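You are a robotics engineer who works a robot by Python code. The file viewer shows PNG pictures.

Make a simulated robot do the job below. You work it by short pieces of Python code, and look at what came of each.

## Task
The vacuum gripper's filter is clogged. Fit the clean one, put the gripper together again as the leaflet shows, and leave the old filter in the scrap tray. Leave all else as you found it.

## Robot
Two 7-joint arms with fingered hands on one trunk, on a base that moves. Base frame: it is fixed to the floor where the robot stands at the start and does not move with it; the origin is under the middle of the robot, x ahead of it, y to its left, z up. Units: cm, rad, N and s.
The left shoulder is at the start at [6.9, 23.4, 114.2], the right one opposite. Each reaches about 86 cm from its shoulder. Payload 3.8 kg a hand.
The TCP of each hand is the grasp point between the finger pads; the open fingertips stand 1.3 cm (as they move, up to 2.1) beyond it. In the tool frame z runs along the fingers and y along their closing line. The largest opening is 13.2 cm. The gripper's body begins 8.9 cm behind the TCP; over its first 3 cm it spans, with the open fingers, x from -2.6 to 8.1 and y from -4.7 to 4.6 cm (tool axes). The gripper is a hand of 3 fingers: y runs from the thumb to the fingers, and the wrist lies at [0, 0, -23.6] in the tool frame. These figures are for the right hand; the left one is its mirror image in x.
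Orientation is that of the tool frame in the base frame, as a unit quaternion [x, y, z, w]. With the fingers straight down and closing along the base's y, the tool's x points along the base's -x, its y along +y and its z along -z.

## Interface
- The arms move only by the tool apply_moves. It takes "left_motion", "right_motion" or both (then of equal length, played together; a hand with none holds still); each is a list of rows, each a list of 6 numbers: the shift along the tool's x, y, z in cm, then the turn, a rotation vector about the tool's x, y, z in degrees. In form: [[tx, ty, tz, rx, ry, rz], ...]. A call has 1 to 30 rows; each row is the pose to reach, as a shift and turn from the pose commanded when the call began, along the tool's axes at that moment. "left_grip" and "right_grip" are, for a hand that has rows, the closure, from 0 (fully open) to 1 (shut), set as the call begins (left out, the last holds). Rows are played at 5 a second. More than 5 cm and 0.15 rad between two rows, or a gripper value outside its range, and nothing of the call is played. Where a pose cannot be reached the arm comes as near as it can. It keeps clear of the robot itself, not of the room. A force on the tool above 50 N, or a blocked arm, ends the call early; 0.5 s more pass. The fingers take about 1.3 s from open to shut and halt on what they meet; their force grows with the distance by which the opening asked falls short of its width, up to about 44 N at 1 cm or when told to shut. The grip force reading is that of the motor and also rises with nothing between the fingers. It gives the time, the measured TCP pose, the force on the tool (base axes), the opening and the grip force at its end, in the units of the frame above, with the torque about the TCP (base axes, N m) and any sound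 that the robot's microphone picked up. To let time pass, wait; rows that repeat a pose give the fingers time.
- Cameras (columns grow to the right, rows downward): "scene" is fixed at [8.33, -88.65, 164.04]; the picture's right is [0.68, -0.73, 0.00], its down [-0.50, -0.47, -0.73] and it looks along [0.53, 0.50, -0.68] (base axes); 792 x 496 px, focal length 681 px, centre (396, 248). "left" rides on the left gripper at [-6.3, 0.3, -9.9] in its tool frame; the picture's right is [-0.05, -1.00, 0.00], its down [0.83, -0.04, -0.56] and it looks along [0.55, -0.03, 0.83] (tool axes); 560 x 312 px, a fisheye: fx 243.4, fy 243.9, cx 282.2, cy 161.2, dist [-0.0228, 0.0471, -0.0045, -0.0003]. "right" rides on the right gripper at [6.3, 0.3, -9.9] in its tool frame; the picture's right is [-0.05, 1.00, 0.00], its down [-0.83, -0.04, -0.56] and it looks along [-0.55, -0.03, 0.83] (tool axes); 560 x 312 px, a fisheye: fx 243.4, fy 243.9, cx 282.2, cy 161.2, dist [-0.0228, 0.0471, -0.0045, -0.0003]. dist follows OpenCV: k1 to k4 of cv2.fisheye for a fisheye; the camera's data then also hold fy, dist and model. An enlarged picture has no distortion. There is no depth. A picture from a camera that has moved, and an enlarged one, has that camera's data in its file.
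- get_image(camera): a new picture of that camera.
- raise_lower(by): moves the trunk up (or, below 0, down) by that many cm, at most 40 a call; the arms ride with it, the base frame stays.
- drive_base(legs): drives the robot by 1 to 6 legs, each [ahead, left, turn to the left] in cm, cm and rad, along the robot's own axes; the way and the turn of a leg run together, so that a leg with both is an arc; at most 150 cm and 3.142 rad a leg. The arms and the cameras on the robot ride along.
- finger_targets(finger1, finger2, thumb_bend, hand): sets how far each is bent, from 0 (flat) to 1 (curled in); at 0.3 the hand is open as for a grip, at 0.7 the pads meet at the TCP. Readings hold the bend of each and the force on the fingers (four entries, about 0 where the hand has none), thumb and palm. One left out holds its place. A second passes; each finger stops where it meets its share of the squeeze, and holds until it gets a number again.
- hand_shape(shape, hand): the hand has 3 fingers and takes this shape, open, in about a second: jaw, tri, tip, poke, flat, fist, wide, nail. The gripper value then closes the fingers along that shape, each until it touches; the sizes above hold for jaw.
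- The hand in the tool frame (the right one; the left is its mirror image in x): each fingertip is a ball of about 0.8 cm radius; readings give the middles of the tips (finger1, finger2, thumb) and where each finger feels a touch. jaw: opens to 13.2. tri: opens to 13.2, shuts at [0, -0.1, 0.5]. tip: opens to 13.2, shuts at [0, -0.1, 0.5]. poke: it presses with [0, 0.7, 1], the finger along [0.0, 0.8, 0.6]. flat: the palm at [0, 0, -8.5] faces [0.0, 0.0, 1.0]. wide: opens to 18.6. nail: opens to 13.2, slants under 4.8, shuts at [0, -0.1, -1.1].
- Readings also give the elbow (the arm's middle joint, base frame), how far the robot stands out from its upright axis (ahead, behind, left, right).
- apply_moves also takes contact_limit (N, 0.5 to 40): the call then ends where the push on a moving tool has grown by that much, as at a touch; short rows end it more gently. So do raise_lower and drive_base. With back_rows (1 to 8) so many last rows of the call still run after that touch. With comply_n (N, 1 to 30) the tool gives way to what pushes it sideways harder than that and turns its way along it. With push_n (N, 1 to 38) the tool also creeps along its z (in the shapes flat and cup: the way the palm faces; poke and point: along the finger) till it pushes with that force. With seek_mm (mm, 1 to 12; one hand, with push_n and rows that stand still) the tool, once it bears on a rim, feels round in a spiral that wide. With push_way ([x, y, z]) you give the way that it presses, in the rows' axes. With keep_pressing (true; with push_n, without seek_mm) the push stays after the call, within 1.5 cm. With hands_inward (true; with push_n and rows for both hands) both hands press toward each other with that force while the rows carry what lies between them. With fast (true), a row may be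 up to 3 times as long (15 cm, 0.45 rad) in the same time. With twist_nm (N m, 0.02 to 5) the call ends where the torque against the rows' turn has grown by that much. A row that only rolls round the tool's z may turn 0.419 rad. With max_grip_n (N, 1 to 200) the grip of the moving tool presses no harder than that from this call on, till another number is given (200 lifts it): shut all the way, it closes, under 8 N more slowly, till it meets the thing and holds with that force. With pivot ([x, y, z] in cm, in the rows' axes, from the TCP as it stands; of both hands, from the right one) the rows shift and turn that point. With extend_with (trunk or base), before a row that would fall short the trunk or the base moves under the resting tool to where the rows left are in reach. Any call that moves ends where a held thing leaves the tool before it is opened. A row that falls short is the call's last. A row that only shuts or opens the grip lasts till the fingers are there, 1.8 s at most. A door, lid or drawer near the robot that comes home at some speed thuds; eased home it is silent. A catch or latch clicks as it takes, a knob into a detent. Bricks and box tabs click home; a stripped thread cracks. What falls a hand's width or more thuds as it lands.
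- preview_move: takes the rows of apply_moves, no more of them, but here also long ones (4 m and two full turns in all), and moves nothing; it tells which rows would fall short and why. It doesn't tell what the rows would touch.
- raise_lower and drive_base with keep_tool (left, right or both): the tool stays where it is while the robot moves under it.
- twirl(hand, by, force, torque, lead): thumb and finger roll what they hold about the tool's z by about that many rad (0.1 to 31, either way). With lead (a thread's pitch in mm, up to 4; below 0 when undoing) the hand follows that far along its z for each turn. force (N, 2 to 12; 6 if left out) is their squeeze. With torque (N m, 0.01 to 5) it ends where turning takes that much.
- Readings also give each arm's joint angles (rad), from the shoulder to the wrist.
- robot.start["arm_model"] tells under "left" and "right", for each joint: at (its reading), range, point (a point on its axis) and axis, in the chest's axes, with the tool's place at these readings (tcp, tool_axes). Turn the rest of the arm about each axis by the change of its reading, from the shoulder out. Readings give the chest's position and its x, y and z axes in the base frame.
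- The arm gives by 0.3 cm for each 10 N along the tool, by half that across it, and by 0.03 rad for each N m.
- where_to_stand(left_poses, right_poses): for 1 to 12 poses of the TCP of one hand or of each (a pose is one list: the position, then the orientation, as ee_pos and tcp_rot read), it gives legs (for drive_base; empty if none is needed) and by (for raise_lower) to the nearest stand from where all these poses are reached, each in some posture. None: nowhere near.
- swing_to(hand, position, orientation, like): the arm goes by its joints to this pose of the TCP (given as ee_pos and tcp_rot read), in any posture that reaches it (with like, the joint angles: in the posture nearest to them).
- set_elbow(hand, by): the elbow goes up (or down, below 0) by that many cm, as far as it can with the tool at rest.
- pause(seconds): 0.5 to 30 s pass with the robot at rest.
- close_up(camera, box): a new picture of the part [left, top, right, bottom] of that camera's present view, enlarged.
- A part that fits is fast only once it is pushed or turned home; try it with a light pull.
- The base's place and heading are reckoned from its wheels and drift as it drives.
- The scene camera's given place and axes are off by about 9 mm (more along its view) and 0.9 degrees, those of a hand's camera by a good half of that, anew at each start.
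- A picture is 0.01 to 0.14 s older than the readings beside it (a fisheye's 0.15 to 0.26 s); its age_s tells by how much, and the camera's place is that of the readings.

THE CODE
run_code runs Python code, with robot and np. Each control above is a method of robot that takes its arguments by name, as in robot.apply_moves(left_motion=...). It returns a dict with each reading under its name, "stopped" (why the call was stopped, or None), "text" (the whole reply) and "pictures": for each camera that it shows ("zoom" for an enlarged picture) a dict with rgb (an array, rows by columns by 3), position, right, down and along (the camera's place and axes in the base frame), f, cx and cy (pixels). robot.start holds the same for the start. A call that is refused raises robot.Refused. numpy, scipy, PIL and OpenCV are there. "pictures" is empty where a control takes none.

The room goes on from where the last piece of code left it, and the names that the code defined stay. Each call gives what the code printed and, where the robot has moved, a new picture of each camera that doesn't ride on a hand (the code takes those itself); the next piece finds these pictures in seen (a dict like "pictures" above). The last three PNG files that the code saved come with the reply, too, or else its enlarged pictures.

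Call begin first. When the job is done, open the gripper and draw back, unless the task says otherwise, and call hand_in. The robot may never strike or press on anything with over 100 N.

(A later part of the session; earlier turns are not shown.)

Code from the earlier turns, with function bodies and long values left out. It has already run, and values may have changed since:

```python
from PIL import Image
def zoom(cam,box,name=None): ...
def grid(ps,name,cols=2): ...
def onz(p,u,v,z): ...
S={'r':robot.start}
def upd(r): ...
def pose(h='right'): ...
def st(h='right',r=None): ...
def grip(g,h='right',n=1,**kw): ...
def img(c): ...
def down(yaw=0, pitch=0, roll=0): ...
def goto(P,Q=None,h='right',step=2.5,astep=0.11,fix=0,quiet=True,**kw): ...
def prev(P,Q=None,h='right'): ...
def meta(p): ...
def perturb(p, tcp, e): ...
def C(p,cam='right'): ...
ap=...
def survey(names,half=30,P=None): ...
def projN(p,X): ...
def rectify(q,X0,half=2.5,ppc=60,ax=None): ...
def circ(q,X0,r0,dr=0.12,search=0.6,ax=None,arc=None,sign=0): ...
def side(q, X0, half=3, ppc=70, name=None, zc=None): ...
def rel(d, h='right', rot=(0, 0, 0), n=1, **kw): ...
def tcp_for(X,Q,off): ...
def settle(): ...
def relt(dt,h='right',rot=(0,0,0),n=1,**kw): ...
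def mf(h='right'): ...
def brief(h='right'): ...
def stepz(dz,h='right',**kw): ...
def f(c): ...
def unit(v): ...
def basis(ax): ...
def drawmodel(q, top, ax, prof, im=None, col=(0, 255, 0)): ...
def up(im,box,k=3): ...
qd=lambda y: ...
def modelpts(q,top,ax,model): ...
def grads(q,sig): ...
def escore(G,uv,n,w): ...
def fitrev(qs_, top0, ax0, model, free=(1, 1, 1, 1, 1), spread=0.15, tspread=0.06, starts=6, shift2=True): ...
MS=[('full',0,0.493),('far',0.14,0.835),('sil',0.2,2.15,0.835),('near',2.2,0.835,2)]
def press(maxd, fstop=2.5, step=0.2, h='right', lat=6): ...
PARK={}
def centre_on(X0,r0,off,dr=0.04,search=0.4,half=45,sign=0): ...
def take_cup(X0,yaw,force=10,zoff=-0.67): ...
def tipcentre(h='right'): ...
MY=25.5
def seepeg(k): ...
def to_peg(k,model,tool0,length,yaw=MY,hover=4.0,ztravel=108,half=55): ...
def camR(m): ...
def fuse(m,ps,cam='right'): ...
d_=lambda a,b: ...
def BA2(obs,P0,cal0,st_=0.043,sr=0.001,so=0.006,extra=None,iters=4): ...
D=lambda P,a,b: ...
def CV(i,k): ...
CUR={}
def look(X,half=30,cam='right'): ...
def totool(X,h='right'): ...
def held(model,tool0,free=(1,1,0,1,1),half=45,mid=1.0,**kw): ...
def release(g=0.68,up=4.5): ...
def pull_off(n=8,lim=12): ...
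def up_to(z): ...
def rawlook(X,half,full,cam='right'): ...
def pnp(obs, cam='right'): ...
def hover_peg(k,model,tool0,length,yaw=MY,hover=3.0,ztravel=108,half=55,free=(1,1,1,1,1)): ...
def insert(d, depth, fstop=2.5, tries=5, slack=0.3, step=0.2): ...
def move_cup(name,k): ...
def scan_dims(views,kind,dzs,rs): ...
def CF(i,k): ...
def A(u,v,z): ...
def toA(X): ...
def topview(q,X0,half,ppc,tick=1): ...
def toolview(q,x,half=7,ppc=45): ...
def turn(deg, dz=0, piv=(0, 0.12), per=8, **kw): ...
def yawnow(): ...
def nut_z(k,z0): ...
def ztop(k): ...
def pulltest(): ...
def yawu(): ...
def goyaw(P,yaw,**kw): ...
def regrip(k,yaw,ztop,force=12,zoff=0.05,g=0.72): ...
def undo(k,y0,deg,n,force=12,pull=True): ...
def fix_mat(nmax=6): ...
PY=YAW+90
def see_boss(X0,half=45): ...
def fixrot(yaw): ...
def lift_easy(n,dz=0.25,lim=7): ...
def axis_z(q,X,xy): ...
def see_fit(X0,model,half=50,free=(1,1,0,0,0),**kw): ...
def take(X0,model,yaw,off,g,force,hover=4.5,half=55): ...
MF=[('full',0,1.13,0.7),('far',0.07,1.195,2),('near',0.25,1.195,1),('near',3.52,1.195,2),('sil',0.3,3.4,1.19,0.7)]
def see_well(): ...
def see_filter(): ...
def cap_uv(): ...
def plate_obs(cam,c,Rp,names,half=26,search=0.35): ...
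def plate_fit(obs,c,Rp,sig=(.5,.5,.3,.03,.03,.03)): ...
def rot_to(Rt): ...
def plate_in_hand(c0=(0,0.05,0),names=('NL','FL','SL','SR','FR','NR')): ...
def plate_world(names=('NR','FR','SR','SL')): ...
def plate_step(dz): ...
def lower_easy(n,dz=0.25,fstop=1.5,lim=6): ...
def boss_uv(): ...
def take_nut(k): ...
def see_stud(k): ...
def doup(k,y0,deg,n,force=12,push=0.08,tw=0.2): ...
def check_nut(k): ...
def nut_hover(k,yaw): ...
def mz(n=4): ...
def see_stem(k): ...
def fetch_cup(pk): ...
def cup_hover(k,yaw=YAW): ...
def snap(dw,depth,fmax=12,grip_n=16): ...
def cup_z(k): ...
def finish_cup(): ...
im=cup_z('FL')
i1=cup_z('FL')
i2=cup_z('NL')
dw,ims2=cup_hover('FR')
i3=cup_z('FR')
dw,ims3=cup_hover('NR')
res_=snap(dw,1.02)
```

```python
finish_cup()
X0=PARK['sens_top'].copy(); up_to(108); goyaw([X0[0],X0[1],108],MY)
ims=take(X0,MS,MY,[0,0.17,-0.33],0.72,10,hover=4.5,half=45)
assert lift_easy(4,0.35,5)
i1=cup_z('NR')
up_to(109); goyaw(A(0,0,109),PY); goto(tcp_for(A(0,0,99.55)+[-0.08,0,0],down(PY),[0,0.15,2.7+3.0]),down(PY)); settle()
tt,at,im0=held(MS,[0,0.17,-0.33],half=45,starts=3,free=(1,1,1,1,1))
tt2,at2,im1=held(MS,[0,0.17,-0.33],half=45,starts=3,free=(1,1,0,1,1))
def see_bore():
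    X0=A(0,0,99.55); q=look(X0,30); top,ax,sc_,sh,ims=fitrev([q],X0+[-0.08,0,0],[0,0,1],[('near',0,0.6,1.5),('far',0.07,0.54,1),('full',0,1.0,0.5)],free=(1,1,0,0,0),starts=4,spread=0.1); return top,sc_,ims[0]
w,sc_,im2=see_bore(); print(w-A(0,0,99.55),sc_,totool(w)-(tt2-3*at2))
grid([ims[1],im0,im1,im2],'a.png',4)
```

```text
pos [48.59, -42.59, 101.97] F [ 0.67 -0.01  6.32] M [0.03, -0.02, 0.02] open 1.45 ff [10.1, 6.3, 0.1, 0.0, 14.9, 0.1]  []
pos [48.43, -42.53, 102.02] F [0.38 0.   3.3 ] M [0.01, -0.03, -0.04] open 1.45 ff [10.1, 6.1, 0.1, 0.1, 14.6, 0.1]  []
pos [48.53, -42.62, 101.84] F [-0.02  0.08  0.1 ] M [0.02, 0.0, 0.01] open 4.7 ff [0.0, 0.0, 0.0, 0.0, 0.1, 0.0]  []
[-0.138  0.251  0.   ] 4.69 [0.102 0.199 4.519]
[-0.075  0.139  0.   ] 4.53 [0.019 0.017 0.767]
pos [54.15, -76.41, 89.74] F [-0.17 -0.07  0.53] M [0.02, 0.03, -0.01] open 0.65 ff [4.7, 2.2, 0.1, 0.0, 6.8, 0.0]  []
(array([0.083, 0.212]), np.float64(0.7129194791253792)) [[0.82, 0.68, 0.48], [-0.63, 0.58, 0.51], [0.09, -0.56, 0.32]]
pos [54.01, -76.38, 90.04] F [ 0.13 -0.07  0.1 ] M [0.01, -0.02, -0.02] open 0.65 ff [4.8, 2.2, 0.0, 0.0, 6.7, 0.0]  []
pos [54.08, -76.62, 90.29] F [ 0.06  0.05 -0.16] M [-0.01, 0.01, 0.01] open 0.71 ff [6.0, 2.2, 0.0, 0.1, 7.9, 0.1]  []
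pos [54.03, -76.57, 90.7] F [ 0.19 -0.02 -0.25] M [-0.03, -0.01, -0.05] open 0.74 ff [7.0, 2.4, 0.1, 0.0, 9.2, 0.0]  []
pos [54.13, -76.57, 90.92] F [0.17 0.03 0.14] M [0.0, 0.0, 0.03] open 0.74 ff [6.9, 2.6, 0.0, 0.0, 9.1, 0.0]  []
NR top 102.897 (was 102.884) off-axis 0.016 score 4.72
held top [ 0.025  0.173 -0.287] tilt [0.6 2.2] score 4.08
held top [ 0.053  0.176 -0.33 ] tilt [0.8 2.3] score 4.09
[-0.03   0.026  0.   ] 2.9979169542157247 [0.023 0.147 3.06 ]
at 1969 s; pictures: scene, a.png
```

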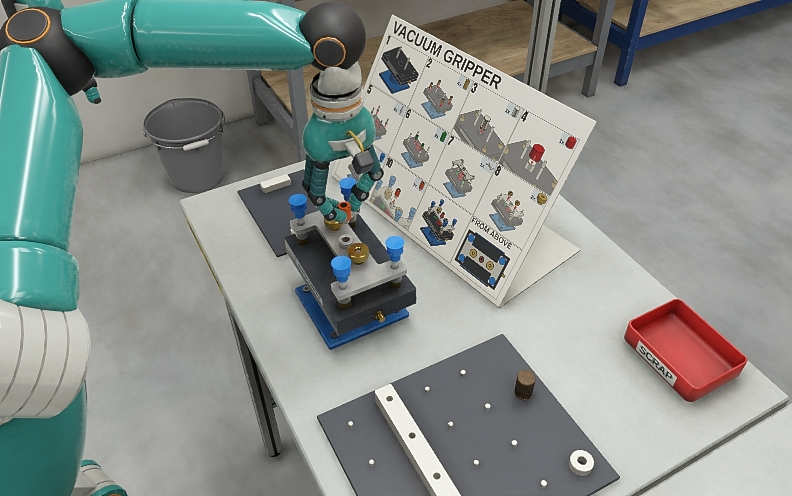

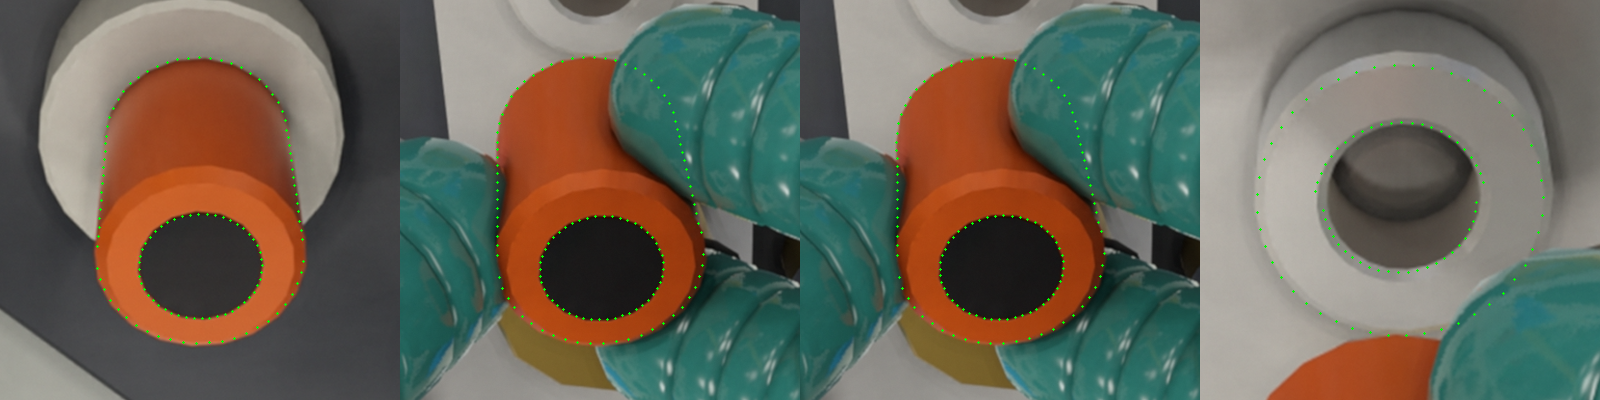

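```python
rv=np.degrees(np.cross(at,CUR['right'][1].inv().apply([0,0,1]))); print('level by',rv)
relt([0,0,0.5],rot=rv,n=2); settle(); foot=tt-3.0*at
for it in range(4):
    w,sc_,im2=see_bore(); dw=w-(CUR['right'][0]+CUR['right'][1].apply(foot)); print(w-A(0,0,99.55),'%.2f'%sc_,dw)
    if np.hypot(*dw[:2])<0.06 or it==3: break
    rel([dw[0],dw[1],0]); settle()
assert np.hypot(*dw[:2])<0.15
res_=snap(dw,0.85,grip_n=14); print(res_)
grid([im2,look(A(0,0,100.5),55),look(A(0,0,100.5),42,'scene')],'a.png',2)
```

```text
level by [-2.237  0.686  0.005]
[-0.092  0.033  0.   ] 3.05 [-0.08   0.104 -2.46 ]
[-0.108  0.154  0.   ] 3.09 [ 0.034  0.013 -2.518]
in -0.20 pos [54.5, -36.88, 102.46] F [-0.05 -0.43 -0.58] M [0.03, 0.01, 0.03] open 0.63 ff [6.8, 2.7, 0.1, 0.1, 8.2, 0.0]  []
in 0.08 pos [54.52, -36.8, 102.18] F [ 0.18  0.28 -0.08] M [0.0, 0.01, -0.02] open 0.63 ff [6.9, 2.7, 0.1, 0.0, 8.2, 0.0]  []
in 0.24 pos [54.48, -36.86, 102.02] F [-0.03  0.28 -0.43] M [-0.02, 0.03, 0.03] open 0.63 ff [6.8, 2.7, 0.0, 0.0, 8.3, 0.1]  []
in 0.53 pos [54.54, -36.93, 101.73] F [ 0.08  0.1  -0.31] M [0.02, 0.02, -0.02] open 0.63 ff [6.9, 2.6, 0.1, 0.0, 8.2, 0.0]  []
in 0.68 pos [54.46, -36.96, 101.58] F [ 0.21 -0.16  0.05] M [-0.04, 0.0, 0.0] open 0.65 ff [8.9, 4.1, 0.1, 0.0, 12.0, 0.1]  []
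in 0.69 pos [54.41, -36.84, 101.57] F [-1.58 -0.58  0.54] M [0.01, 0.06, -0.02] open 0.62 ff [8.7, 5.7, 0.0, 0.0, 8.8, 0.0]  []
in 1.01 pos [54.41, -37.05, 101.25] F [-0.95 -0.71  1.18] M [-0.02, 0.05, 0.01] open 0.62 ff [8.2, 5.6, 0.1, 0.0, 9.7, 0.0]  []
in 0.96 pos [54.32, -37.02, 101.3] F [-0.46 -1.22  3.07] M [0.01, 0.06, -0.01] open 0.67 ff [9.1, 5.9, 0.1, 0.0, 10.8, 0.0]  ['heard: snap']
heard
at 1980 s; pictures: scene, a.png
```

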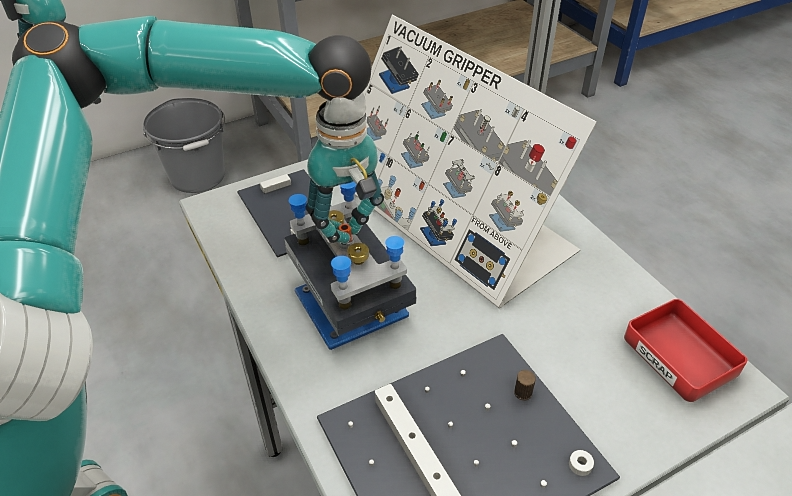

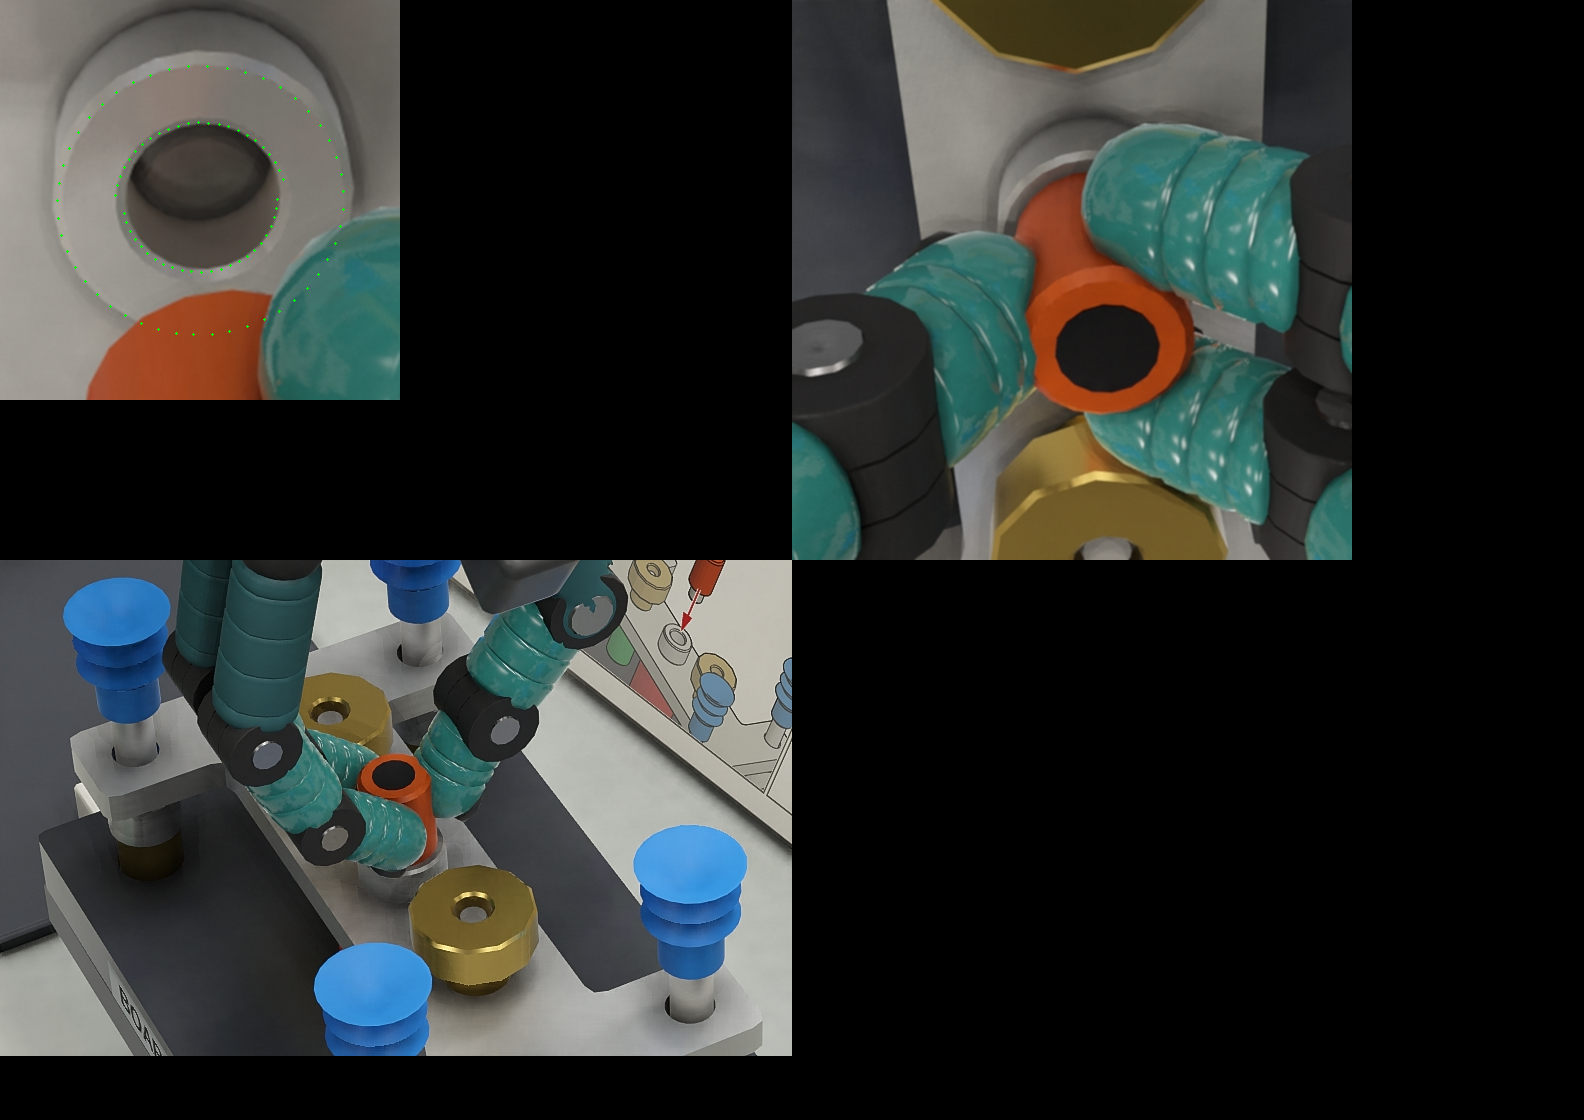

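```python
stepz(-0.1,contact_limit=8); stepz(0.2); release(0.7,up=5.5)
goyaw(A(-2,2,112),PY); grip(0.0); settle()
X0=ap['sens']; q=look(X0,42,'scene'); X,r_,sc_,im=circ(q,X0,0.495,0.02,0.3); print('sensor',axis_z(q,X,X0),X0[2],sc_)
top,ax,sc_,sh,ims=fitrev([q],X0,[0,0,1],MS,free=(1,1,0,1,1),starts=3); print(toA(top),np.degrees(ax[:2]))
qh=look(X0-[0,0,1],35); top,ax,sc_,sh,ims2=fitrev([qh],X0,[0,0,1],MS,free=(1,1,0,1,1),starts=3); print(toA(top),np.degrees(ax[:2]))
cs=[cup_z(k) for k in ('NL','FL','FR','NR')]
grid([look(A(0,0,99),55,'scene'),np.hstack(ims+ims2),np.hstack(cs),img('right')],'a.png',2)
```

```text
pos [54.31, -37.02, 101.29] F [-0.62 -0.39  6.74] M [0.03, 0.09, -0.01] open 0.7 ff [9.7, 7.3, 0.0, 0.0, 11.3, 0.0]  []
pos [54.31, -37.02, 101.3] F [-0.06 -0.14  2.78] M [0.03, 0.1, 0.03] open 0.7 ff [9.3, 7.1, 0.1, 0.0, 11.0, 0.0]  []
pos [54.32, -37.0, 101.22] F [ 0.01 -0.02 -0.41] M [-0.01, 0.02, -0.01] open 4.11 ff [0.0, 0.0, 0.0, 0.0, 0.0, 0.0]  []
sensor (np.float64(101.64919712723193), np.float64(0.01399926525634022)) 101.68834679928828 5.583878547731205
[ -0.029  -0.023 101.688] [-2.316 -2.044]
[ -0.135  -0.065 101.688] [0.163 0.187]
NL top 102.909 (was 102.909) off-axis 0.003 score 3.90
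FL top 102.917 (was 102.899) off-axis 0.048 score 3.75
FR top 102.919 (was 102.884) off-axis 0.016 score 3.90
NR top 102.897 (was 102.884) off-axis 0.016 score 4.66
at 1990 s; pictures: scene, a.png
```

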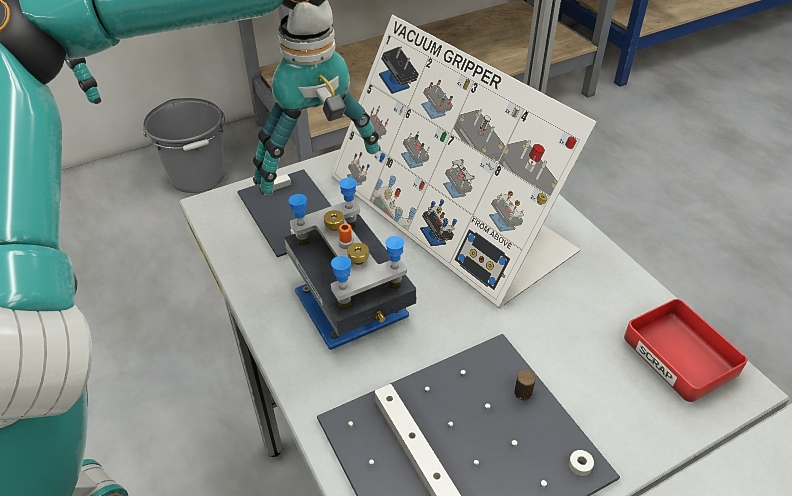

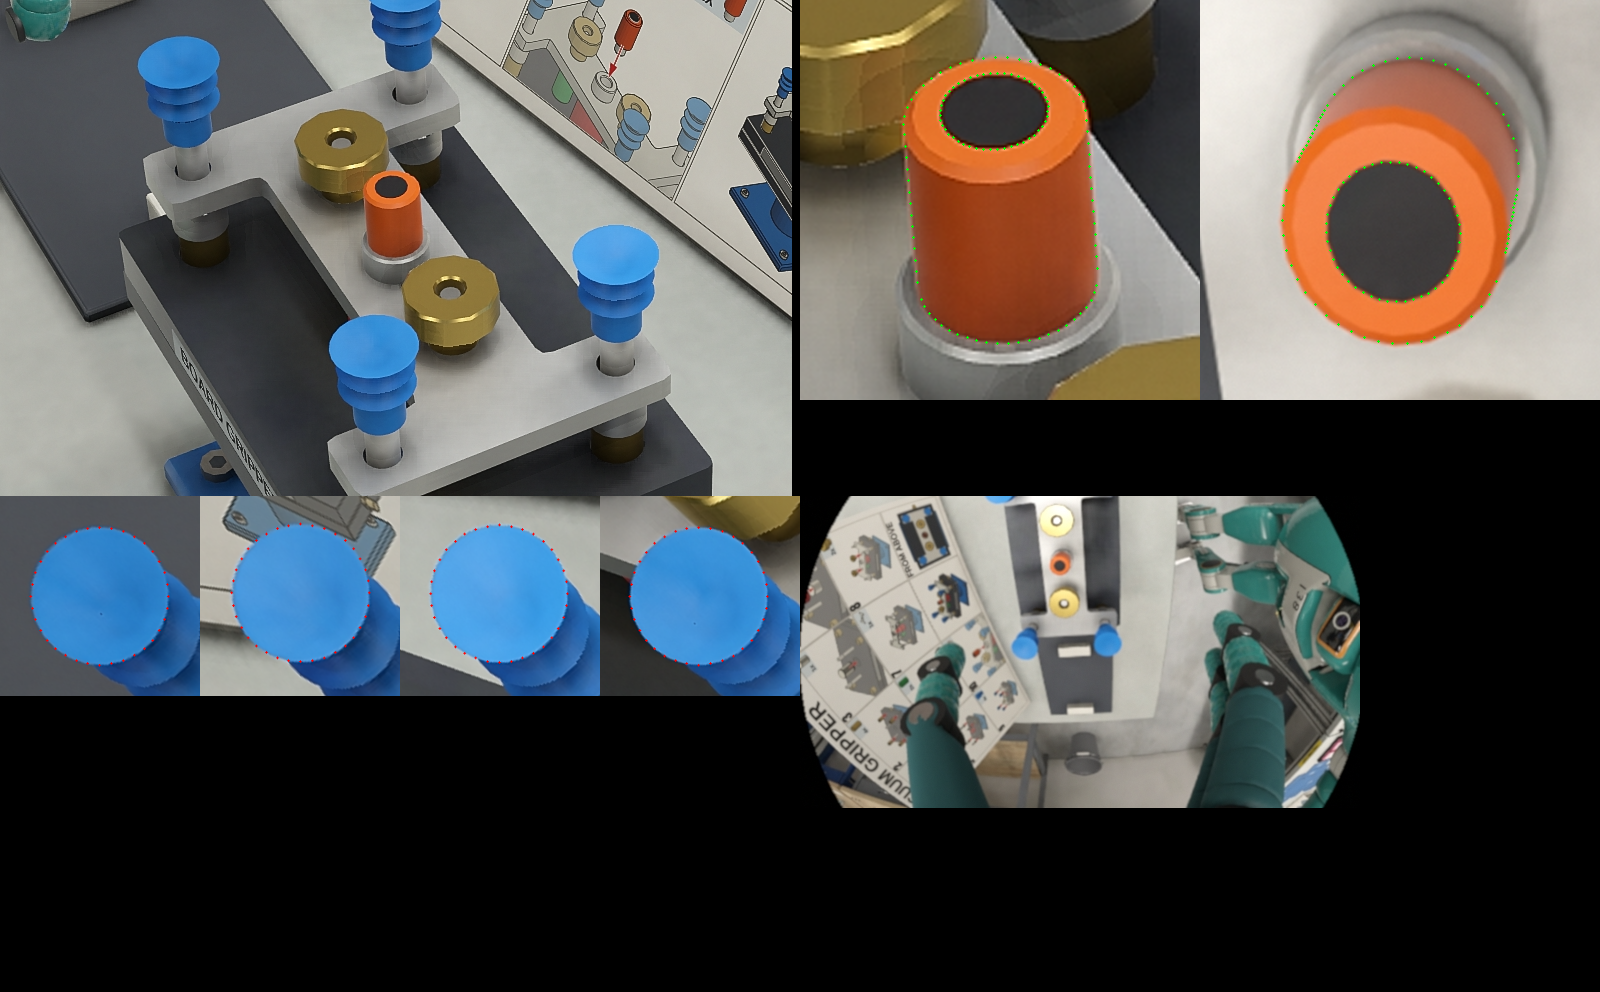

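```python
grip(0.66); X0=PARK['old']+down(MY).apply([0,0.13,0]); goyaw([X0[0],X0[1],110],MY)
ims=take(X0,MF,MY,[0,0.17,-0.25],0.66,9)
assert lift_easy(2,0.4,5); up_to(101); settle()
qs=C(zoom('scene',[610,285,780,410]),'scene'); qh=look([81,-76,88],50)
grid([qs,qh],'a.png')
for y in (-19,-35): print(robot.where_to_stand(right_poses=[[81,-76,90.5]+qd(y),[81,-76,100]+qd(y)])['text'])
print(S['r']['robot x, y, heading'],S['r']['stands out'],S['r']['left_ee_pos'])
```

```text
[-0.14 -0.1   0.  ] 2.17 [0.023 0.16  4.758]
[-0.17  -0.083  0.   ] 2.05 [ 0.214 -0.083  0.696]
pos [58.07, -65.5, 90.1] F [0.03 0.03 0.29] M [0.01, 0.04, -0.03] open 1.56 ff [4.0, 4.2, 0.1, 0.0, 7.9, 0.0]  []
(array([-0.006,  0.307]), np.float64(1.0485281057455722)) [[0.69, 1.29, 0.49], [-0.78, 1.34, 0.46], [0.04, -0.85, 0.36]]
pos [58.03, -65.6, 90.38] F [-0.15 -0.2  -0.11] M [0.0, 0.02, 0.02] open 1.56 ff [3.9, 4.2, 0.1, 0.0, 7.9, 0.0]  []
pos [58.0, -65.56, 90.72] F [-0.39 -0.01 -0.26] M [-0.03, -0.02, -0.01] open 1.56 ff [3.9, 4.2, 0.0, 0.0, 7.9, 0.0]  []
legs: [[15.0, -22.5, 0.0], [0.0, 0.0, 0.262]]
by: 0.0
legs: [[15.0, -22.5, 0.0], [0.0, 0.0, 0.262]]
by: 0.0
[7.04, -15.47, -0.004] [55.7, 28.0, 55.7, 56.1] [42.88, 8.78, 111.93]
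at 2009 s; pictures: scene, a.png
```

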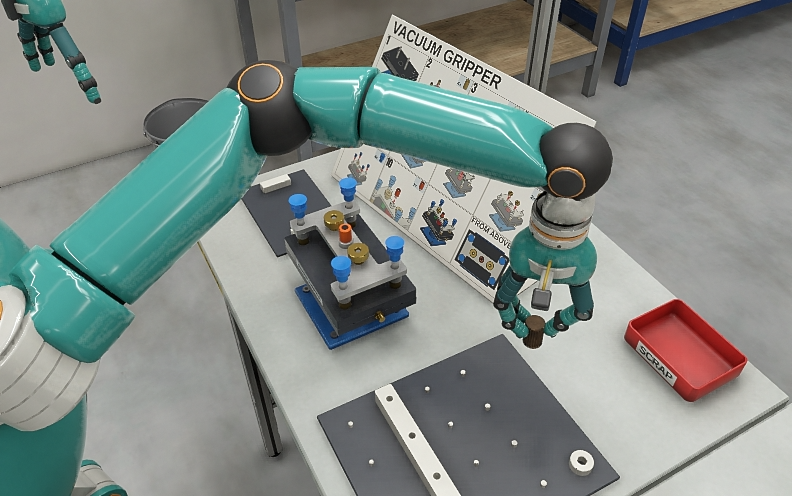

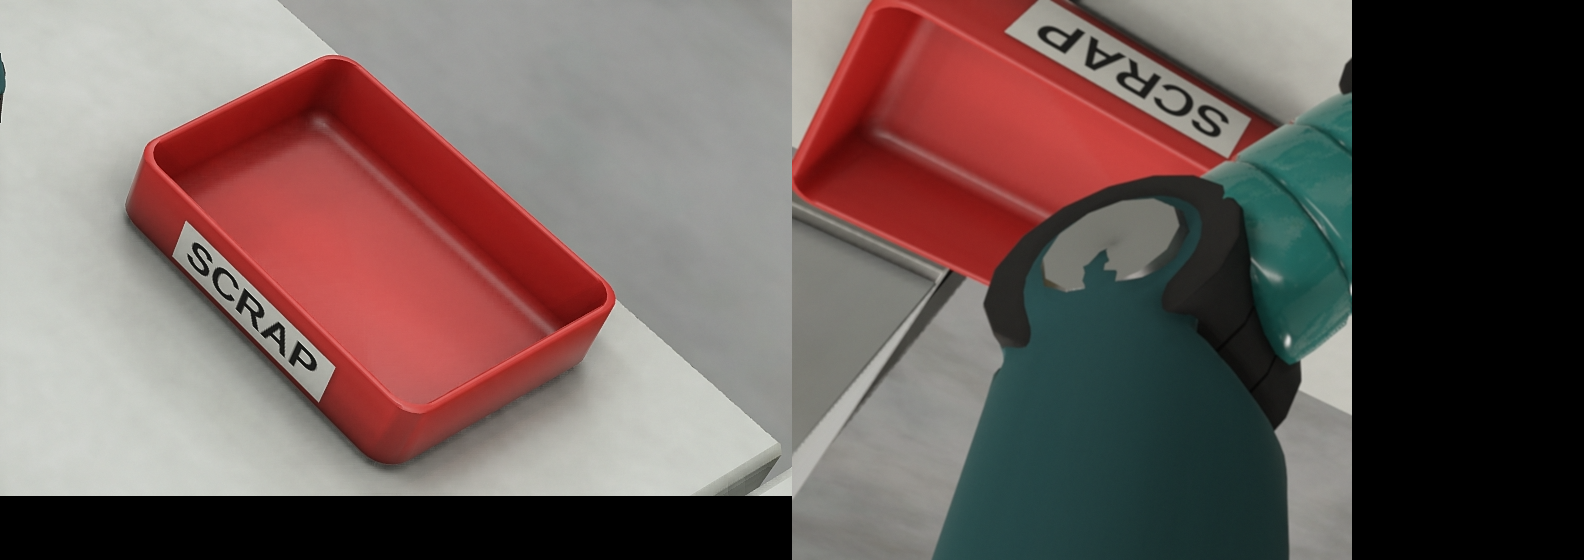

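```python
r=S['r']
print({k:v for k,v in r.items() if k not in('pictures','text')})
for (u,v) in [(147,145),(335,55),(615,297),(420,412)]:
    print([np.round(onz(qs,u,v,z),1) for z in (88.5,89.5)])
for (u,v) in [(125,212),(388,463),(350,265)]:
    print(np.round(onz(qs,u,v,86.25),1))
```

```text
{'stopped': None, 'time': 2008.6, 'left_ee_pos': [42.88, 8.78, 111.93], 'left_tcp_rot': [-0.002, 1.0, -0.001, 0.001], 'left_ft_force': [0.0, 0.8, -0.3], 'left_mean force': [-0.47, 0.29, 0.23], 'left_moment': [0.01, -0.01, 0.03], 'left_opening': 13.22, 'left_grip_force': 0.1, 'left_shape': 'jaw', 'left_bend': [0.3, 0.3, 0.3], 'left_finger forces': [0.0, 0.1, 0.0, 0.1, 0.1, 0.0], 'left_fingertips': [[-1.17, 7.36, 0.49], [1.18, 7.35, 0.5], [0.02, -7.45, 0.43]], 'left_joint angles': [1.803, 1.407, -0.684, 2.091, -1.04, 1.998, -0.29], 'left_elbow': [32.78, 33.39, 121.9], 'right_ee_pos': [57.81, -65.53, 101.01], 'right_tcp_rot': [-0.222, 0.975, -0.003, 0.002], 'right_ft_force': [0.7, 1.0, 0.4], 'right_mean force': [-0.07, 0.21, -0.07], 'right_moment': [0.0, -0.02, 0.0], 'right_opening': 1.56, 'right_grip_force': 8.6, 'right_shape': 'tip', 'right_bend': [0.64, 0.64, 0.66], 'right_finger forces': [3.9, 4.3, 0.1, 0.0, 7.8, 0.0], 'right_fingertips': [[1.22, 1.69, 0.45], [-1.21, 1.71, 0.56], [0.07, -1.54, 0.47]], 'right_touch': [[0.73, 1.32, 0.49], [-0.74, 1.37, 0.52], [0.11, -0.87, 0.33]], 'right_joint angles': [2.285, 0.424, 2.023, 1.312, 1.161, 1.48, -0.059], 'right_elbow': [43.89, -38.9, 125.89], 'trunk travel left (down, up)': [-42.4, 5.7], 'robot x, y, heading': [7.04, -15.47, -0.004], 'stands out': [55.7, 28.0, 55.7, 56.1], 'chest position': [9.17, -15.12, 112.91], 'chest axes': [[0.9409, -0.0018, -0.3387], [0.002, 1.0, 0.0], [0.3387, -0.0007, 0.9409]]}
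[array([ 76.9, -70.4,  88.5]), array([ 76. , -70.6,  89.5])]
[array([ 85.5, -73.5,  88.5]), array([ 84.4, -73.6,  89.5])]
[array([ 81.4, -85.4,  88.5]), array([ 80.4, -85.5,  89.5])]
[array([ 72.5, -82.5,  88.5]), array([ 71.7, -82.6,  89.5])]
[ 75.6 -70.8  86.2]
[ 71.9 -82.4  86.2]
[ 78.8 -77.9  86.2]
at 2009 s; pictures: none, as the robot has not moved
```

```python
p=img('scene'); Image.fromarray(p['rgb']).resize((1584,992),Image.LANCZOS).save('a.png')
Image.fromarray(qs['rgb']).save('b.png')
print(robot.start['text'][:3000])
```

```text
time: 0.0
left_ee_pos: [50.53, -3.51, 98.77]
left_tcp_rot: [0.0, 1.0, 0.0, -0.001]
left_ft_force: [-0.2, -0.2, -0.2]
left_moment: [0.03, -0.02, 0.0]
left_opening: 13.22
left_grip_force: 0.1
left_shape: jaw
left_bend: [0.3, 0.3, 0.3]
left_finger forces: [0.0, 0.1, 0.0, 0.1, 0.1, 0.0]
left_fingertips: [[-1.17, 7.36, 0.49], [1.18, 7.35, 0.5], [0.02, -7.45, 0.43]]
left_joint angles: [2.063, 0.555, -1.316, 1.358, -1.388, 1.621, -0.312]
left_elbow: [38.81, 23.69, 120.14]
right_ee_pos: [29.53, -42.85, 114.28]
right_tcp_rot: [0.001, 1.0, 0.0, 0.0]
right_ft_force: [-0.1, -0.3, 0.0]
right_moment: [-0.01, -0.01, 0.01]
right_opening: 13.19
right_grip_force: 0.0
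right_shape: jaw
right_bend: [0.3, 0.3, 0.3]
right_finger forces: [0.0, 0.0, 0.0, 0.1, 0.0, 0.0]
right_fingertips: [[1.28, 7.42, 0.43], [-1.18, 7.43, 0.49], [0.03, -7.5, 0.42]]
right_joint angles: [2.248, 0.206, 1.265, 2.025, 1.012, 1.97, -0.37]
right_elbow: [36.83, -16.71, 124.83]
trunk travel left (down, up): [-42.5, 5.7]
robot x, y, heading: [0.16, 0.09, -0.002]
stands out: [59.3, 28.0, 31.4, 51.4]
chest position: [2.23, -0.03, 112.69]
chest axes: [[0.9395, 0.0, -0.3425], [0.0, 1.0, 0.0], [0.3425, 0.0, 0.9395]]
at 2009 s; pictures: a.png, b.png
```

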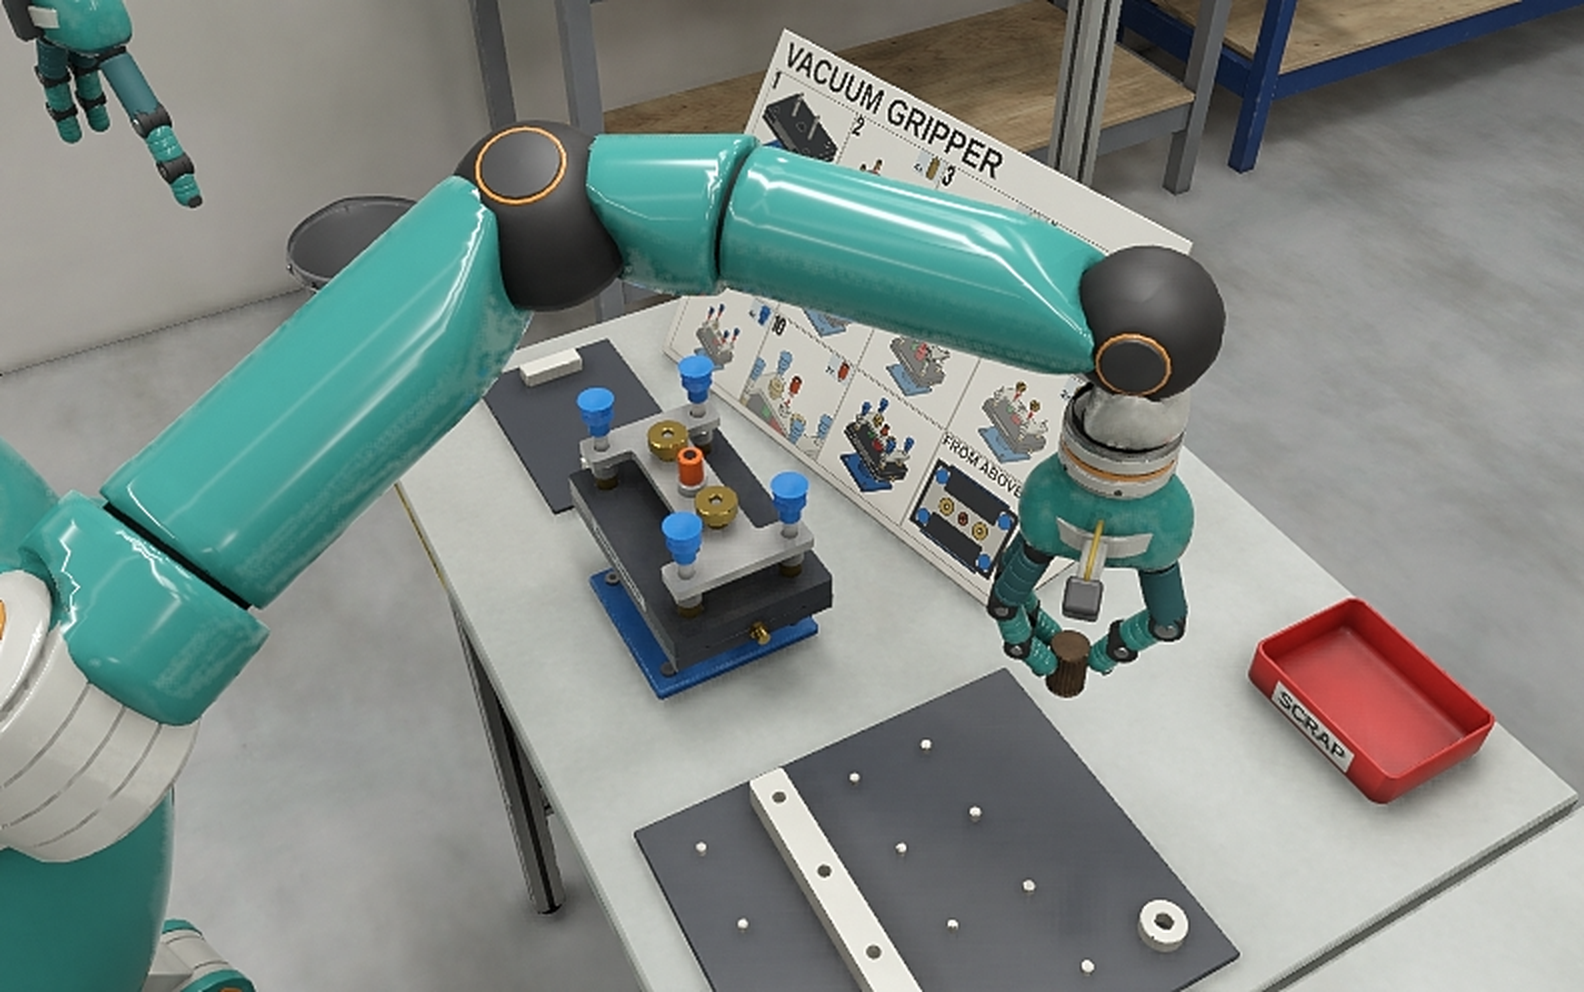

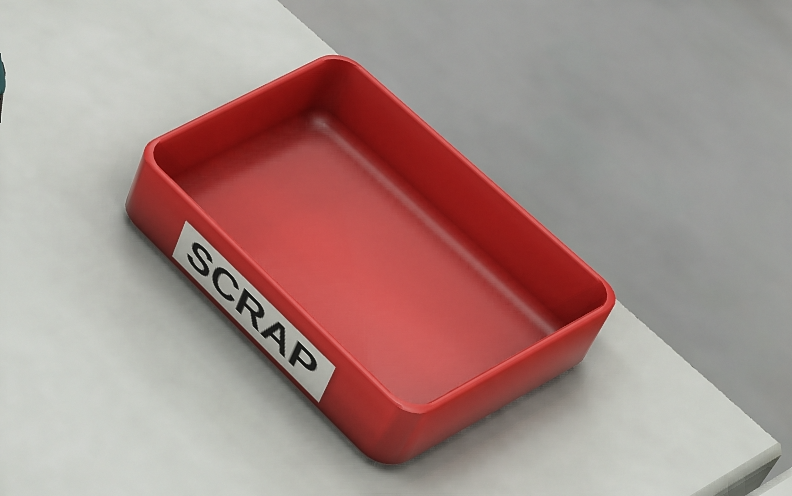

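```python
pl=img('left'); pr=img('right')
big=lambda p:np.array(Image.fromarray(p['rgb']).resize((980,546),Image.LANCZOS))
grid([big(pl),big(pr)],'a.png',2)
fs=C(img('scene'),'scene')
print('leg foot',onz(fs,545/2,910/2,0))
for u,v in [(398,487),(640,985),(1578,795),(1265,990),(1190,445)]:
    print(u,v,np.round(onz(fs,u/2,v/2,86.25),1))
for yaw in (-19,25,70):
  for pitch in (0,-15):
    Q=down(yaw,pitch)
    r=robot.where_to_stand(right_poses=[[77,-77,90,*map(float,Q.as_quat())],[77,-77,97,*map(float,Q.as_quat())]])
    print(yaw,pitch,Q.apply([0,0,1]).round(2),r['text'][:300])
```

```text
leg foot [54.643 -1.928  0.   ]
398 487 [47.2 -9.1 86.2]
640 985 [ 30.7 -55.2  86.2]
1578 795 [ 81.1 -91.9  86.2]
1265 990 [ 55.1 -82.9  86.2]
1190 445 [ 94.9 -55.   86.2]
-19 0 [ 0.  0. -1.] legs: [[22.5, -7.5, 0.0], [0.0, 0.0, 0.262]]
by: 0.0
-19 -15 [ 0.24 -0.08 -0.97] legs: [[15.0, -15.0, 0.0]]
by: 0.0
25 0 [ 0.  0. -1.] legs: [[22.5, -7.5, 0.0], [0.0, 0.0, 0.262]]
by: 0.0
25 -15 [ 0.23  0.11 -0.97] legs: [[22.5, -7.5, 0.0]]
by: 0.0
70 0 [ 0.  0. -1.] legs: [[22.5, -7.5, 0.0], [0.0, 0.0, 0.262]]
by: 0.0
70 -15 [ 0.09  0.24 -0.97] legs: [[15.0, -22.5, 0.0], [0.0, 0.0, 0.262]]
by: 0.0
at 2009 s; pictures: scene, a.png
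```

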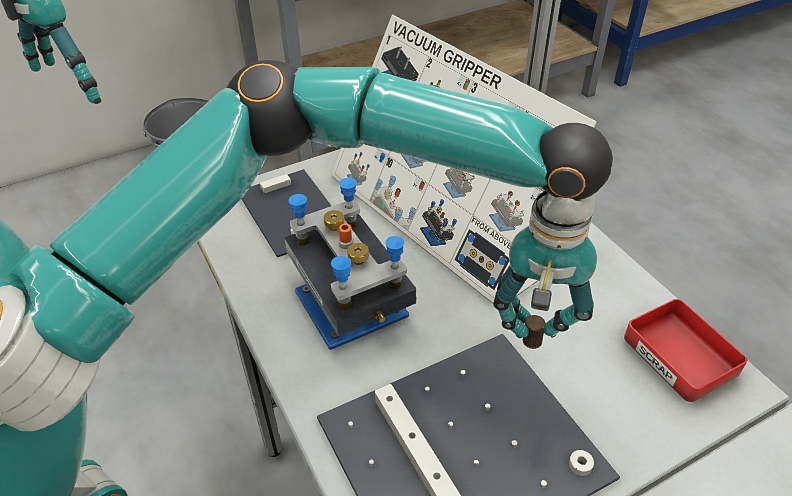

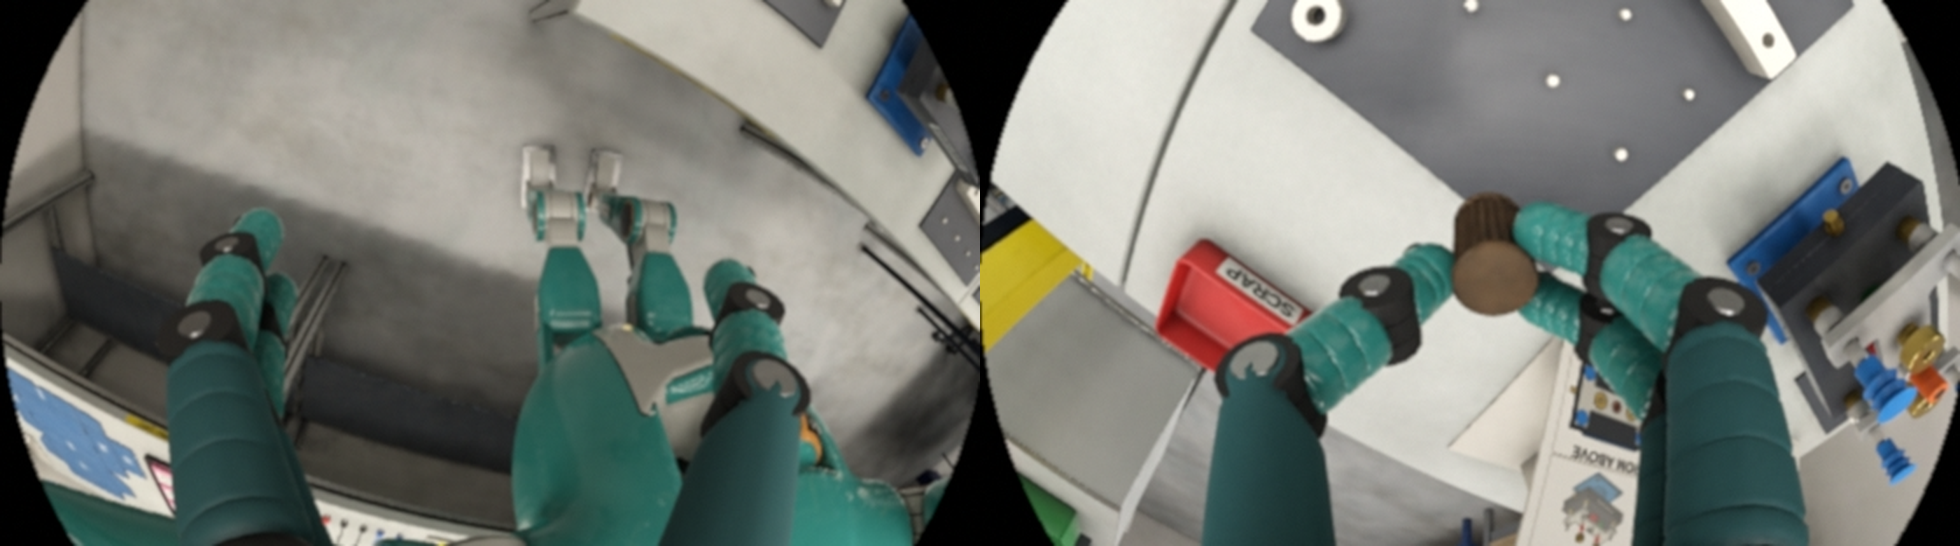

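```python
print({k:v for k,v in pl.items() if k!='rgb'})
import cv2
def fray(p,u,v):
    K=np.array([[p['f'],0,p['cx']],[0,p.get('fy',p['f']),p['cy']],[0,0,1]])
    D=np.array(p['dist'],float)
    x,y=(u-p['cx'])/K[0,0],(v-p['cy'])/K[1,1]; rd=np.hypot(x,y); th=rd
    for i in range(20): th=rd/(1+D[0]*th**2+D[1]*th**4+D[2]*th**6+D[3]*th**8)
    d=np.sin(th)*(x/rd*np.array(p['right'])+y/rd*np.array(p['down']))+np.cos(th)*np.array(p['along'])
    return np.array(p['position']),d
def fz(p,u,v,z):
    o,d=fray(p,u,v); return np.round(o+d*(z-o[2])/d[2],1)
for n,(u,v,z) in dict(ltoe=(540,147,2),rtoe=(605,152,2),lknee=(560,200,45),rknee=(652,205,45),legR=(745,128,0),legL=(535,15,0),leg3=(865,245,0),leg4=(920,310,0),corner=(572,8,86),gap=(866,225,86)).items():
    print(n,fz(pl,u/1.75,v/1.75,z))
z=zoom('left',[280,0,560,220]); Image.fromarray(z['rgb']).save('a.png')
```

```text
{'position': array([ 49.02,   9.14, 121.84]), 'right': array([ 0.053, -0.999,  0.003]), 'down': array([-0.833, -0.043,  0.552]), 'along': array([-0.551, -0.032, -0.834]), 'f': 243.4, 'cx': 282.2, 'cy': 161.2, 'fy': 243.9, 'dist': array([-0.023,  0.047, -0.004, -0.   ]), 'model': 'fisheye', 'age_s': 0.24}
ltoe [17.  -6.2  2. ]
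rtoe [ 17.3 -25.7   2. ]
lknee [18.1 -5.7 45. ]
rknee [ 18.7 -25.1  45. ]
legR [ 31.5 -72.7   0. ]
legL [54.9 -2.   0. ]
leg3 [  -4.2 -154.5   -0. ]
leg4 [ -37.9 -232.6    0. ]
corner [51.7  3.  86. ]
gap [ 36.1 -37.5  86. ]
at 2009 s; pictures: a.png
```

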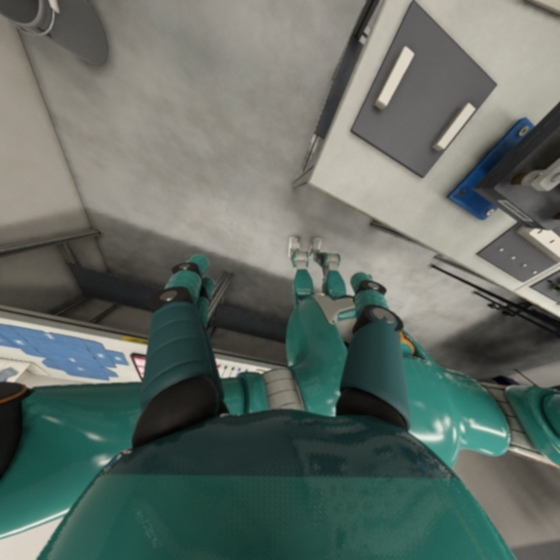

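```python
r=upd(robot.drive_base(legs=[[0,-20,0]],contact_limit=8))
print(r['stopped'],r['robot x, y, heading'],r['chest position']); st(); st('left')
print([l for l in r['text'].split('\n') if 'sound' in l or 'heard' in l or 'bump' in l])
pl=img('left'); pr=img('right')
grid([big(pl),big(pr)],'a.png',2)
```

```text
None [6.69, -34.99, -0.002] [9.08, -35.17, 113.02]
t=2013.0 right pos [57.72, -85.63, 101.11] yaw 25.7 zax [ 0.004 -0.001 -1.   ] F [-0.3, 0.2, -0.3] M [-0.02, -0.01, 0.02] open 1.59 gf 8.8 ff [4.2, 4.6, 0.0, 0.0, 8.3, 0.0] tips [[1.22, 1.69, 0.45], [-1.21, 1.71, 0.56], [0.07, -1.54, 0.47]]  
t=2013.0 left pos [42.79, -11.26, 111.84] yaw 0.1 zax [ 0.002  0.    -1.   ] F [0.0, -0.8, -0.2] M [-0.02, 0.04, 0.0] open 13.22 gf 0.0 ff [0.0, 0.0, 0.0, 0.0, 0.1, 0.0] tips [[-1.17, 7.36, 0.49], [1.18, 7.35, 0.5], [0.02, -7.45, 0.43]]  
[]
at 2013 s; pictures: scene, a.png
```

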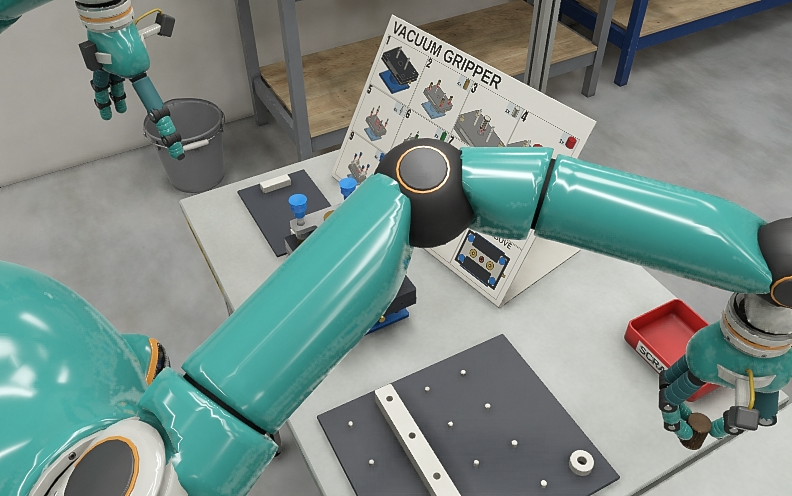

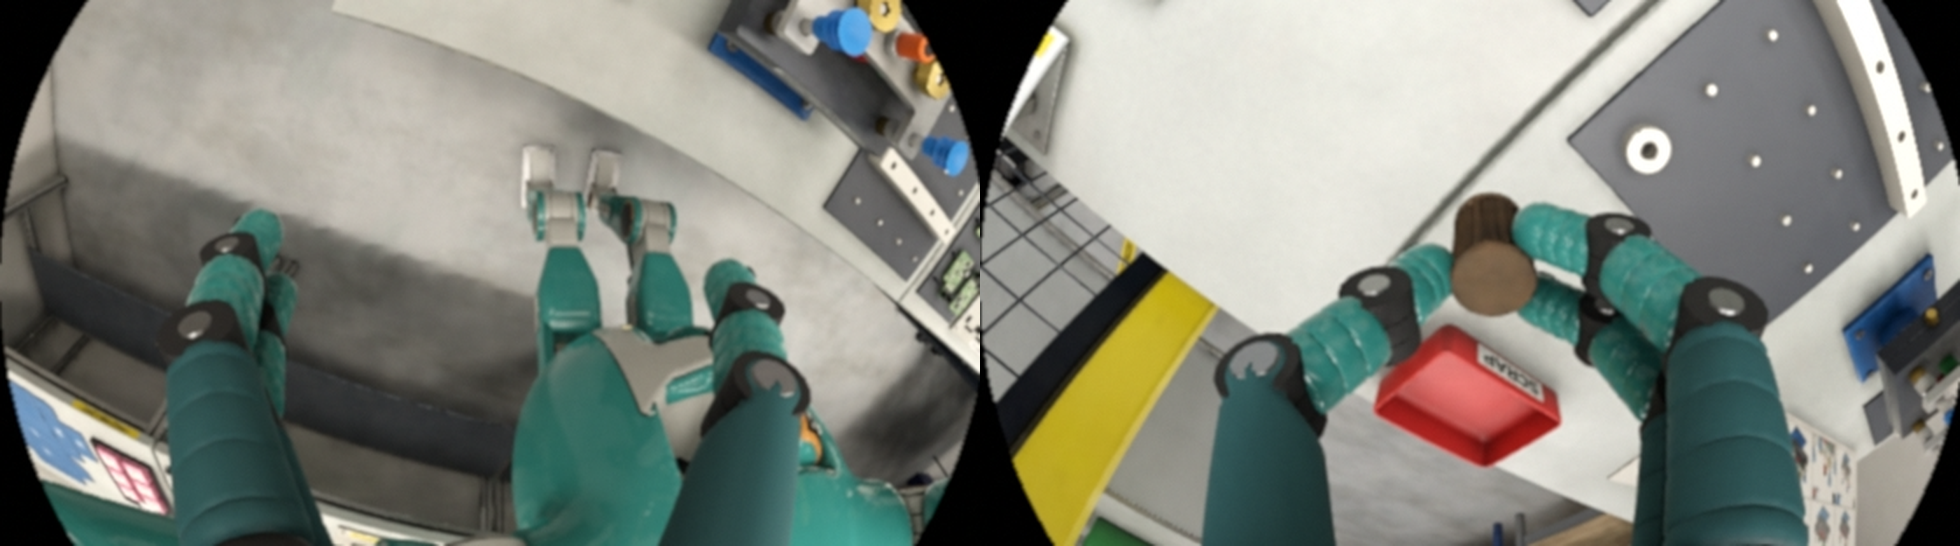

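```python
r=upd(robot.drive_base(legs=[[7,0,0]],contact_limit=8))
print(r['stopped'],r['robot x, y, heading'],r['chest position']); st(); st('left')
print([l for l in r['text'].split('\n') if 'sound' in l or 'heard' in l or 'bump' in l])
settle()
for pitch in (0,-6,-10):
    print(pitch, prev([77,-77.7,90],down(-19,pitch))[:400])
pl=img('left'); pr=img('right')
grid([big(pl),big(pr)],'a.png',2)
```

```text
None [14.09, -35.2, -0.006] [16.24, -35.05, 112.94]
t=2015.0 right pos [64.81, -85.6, 101.14] yaw 25.5 zax [ 0.003 -0.005 -1.   ] F [-0.1, 0.0, 0.0] M [0.01, -0.03, 0.03] open 1.59 gf 9.0 ff [4.3, 4.7, 0.1, 0.0, 8.4, 0.0] tips [[1.22, 1.69, 0.45], [-1.21, 1.71, 0.56], [0.07, -1.54, 0.47]]  
t=2015.0 left pos [49.96, -11.29, 111.94] yaw 0.1 zax [ 0.002 -0.002 -1.   ] F [-0.6, 0.2, 0.0] M [-0.02, -0.04, -0.01] open 13.22 gf 0.0 ff [0.1, 0.0, 0.0, 0.0, 0.1, 0.0] tips [[-1.17, 7.36, 0.49], [1.18, 7.35, 0.5], [0.02, -7.45, 0.43]]  
[]
0 every row is in reach
right fingertips at the last pose, as now bent (base frame): [[76.5, -75.6, 89.5], [78.8, -76.4, 89.5], [76.6, -79.0, 89.6]]
-6 every row is in reach
right fingertips at the last pose, as now bent (base frame): [[76.6, -75.6, 89.4], [78.8, -76.4, 89.6], [76.7, -79.0, 89.6]]
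-10 every row is in reach
right fingertips at the last pose, as now bent (base frame): [[76.6, -75.6, 89.3], [78.9, -76.4, 89.7], [76.7, -79.0, 89.6]]
at 2016 s; pictures: scene, a.png
```

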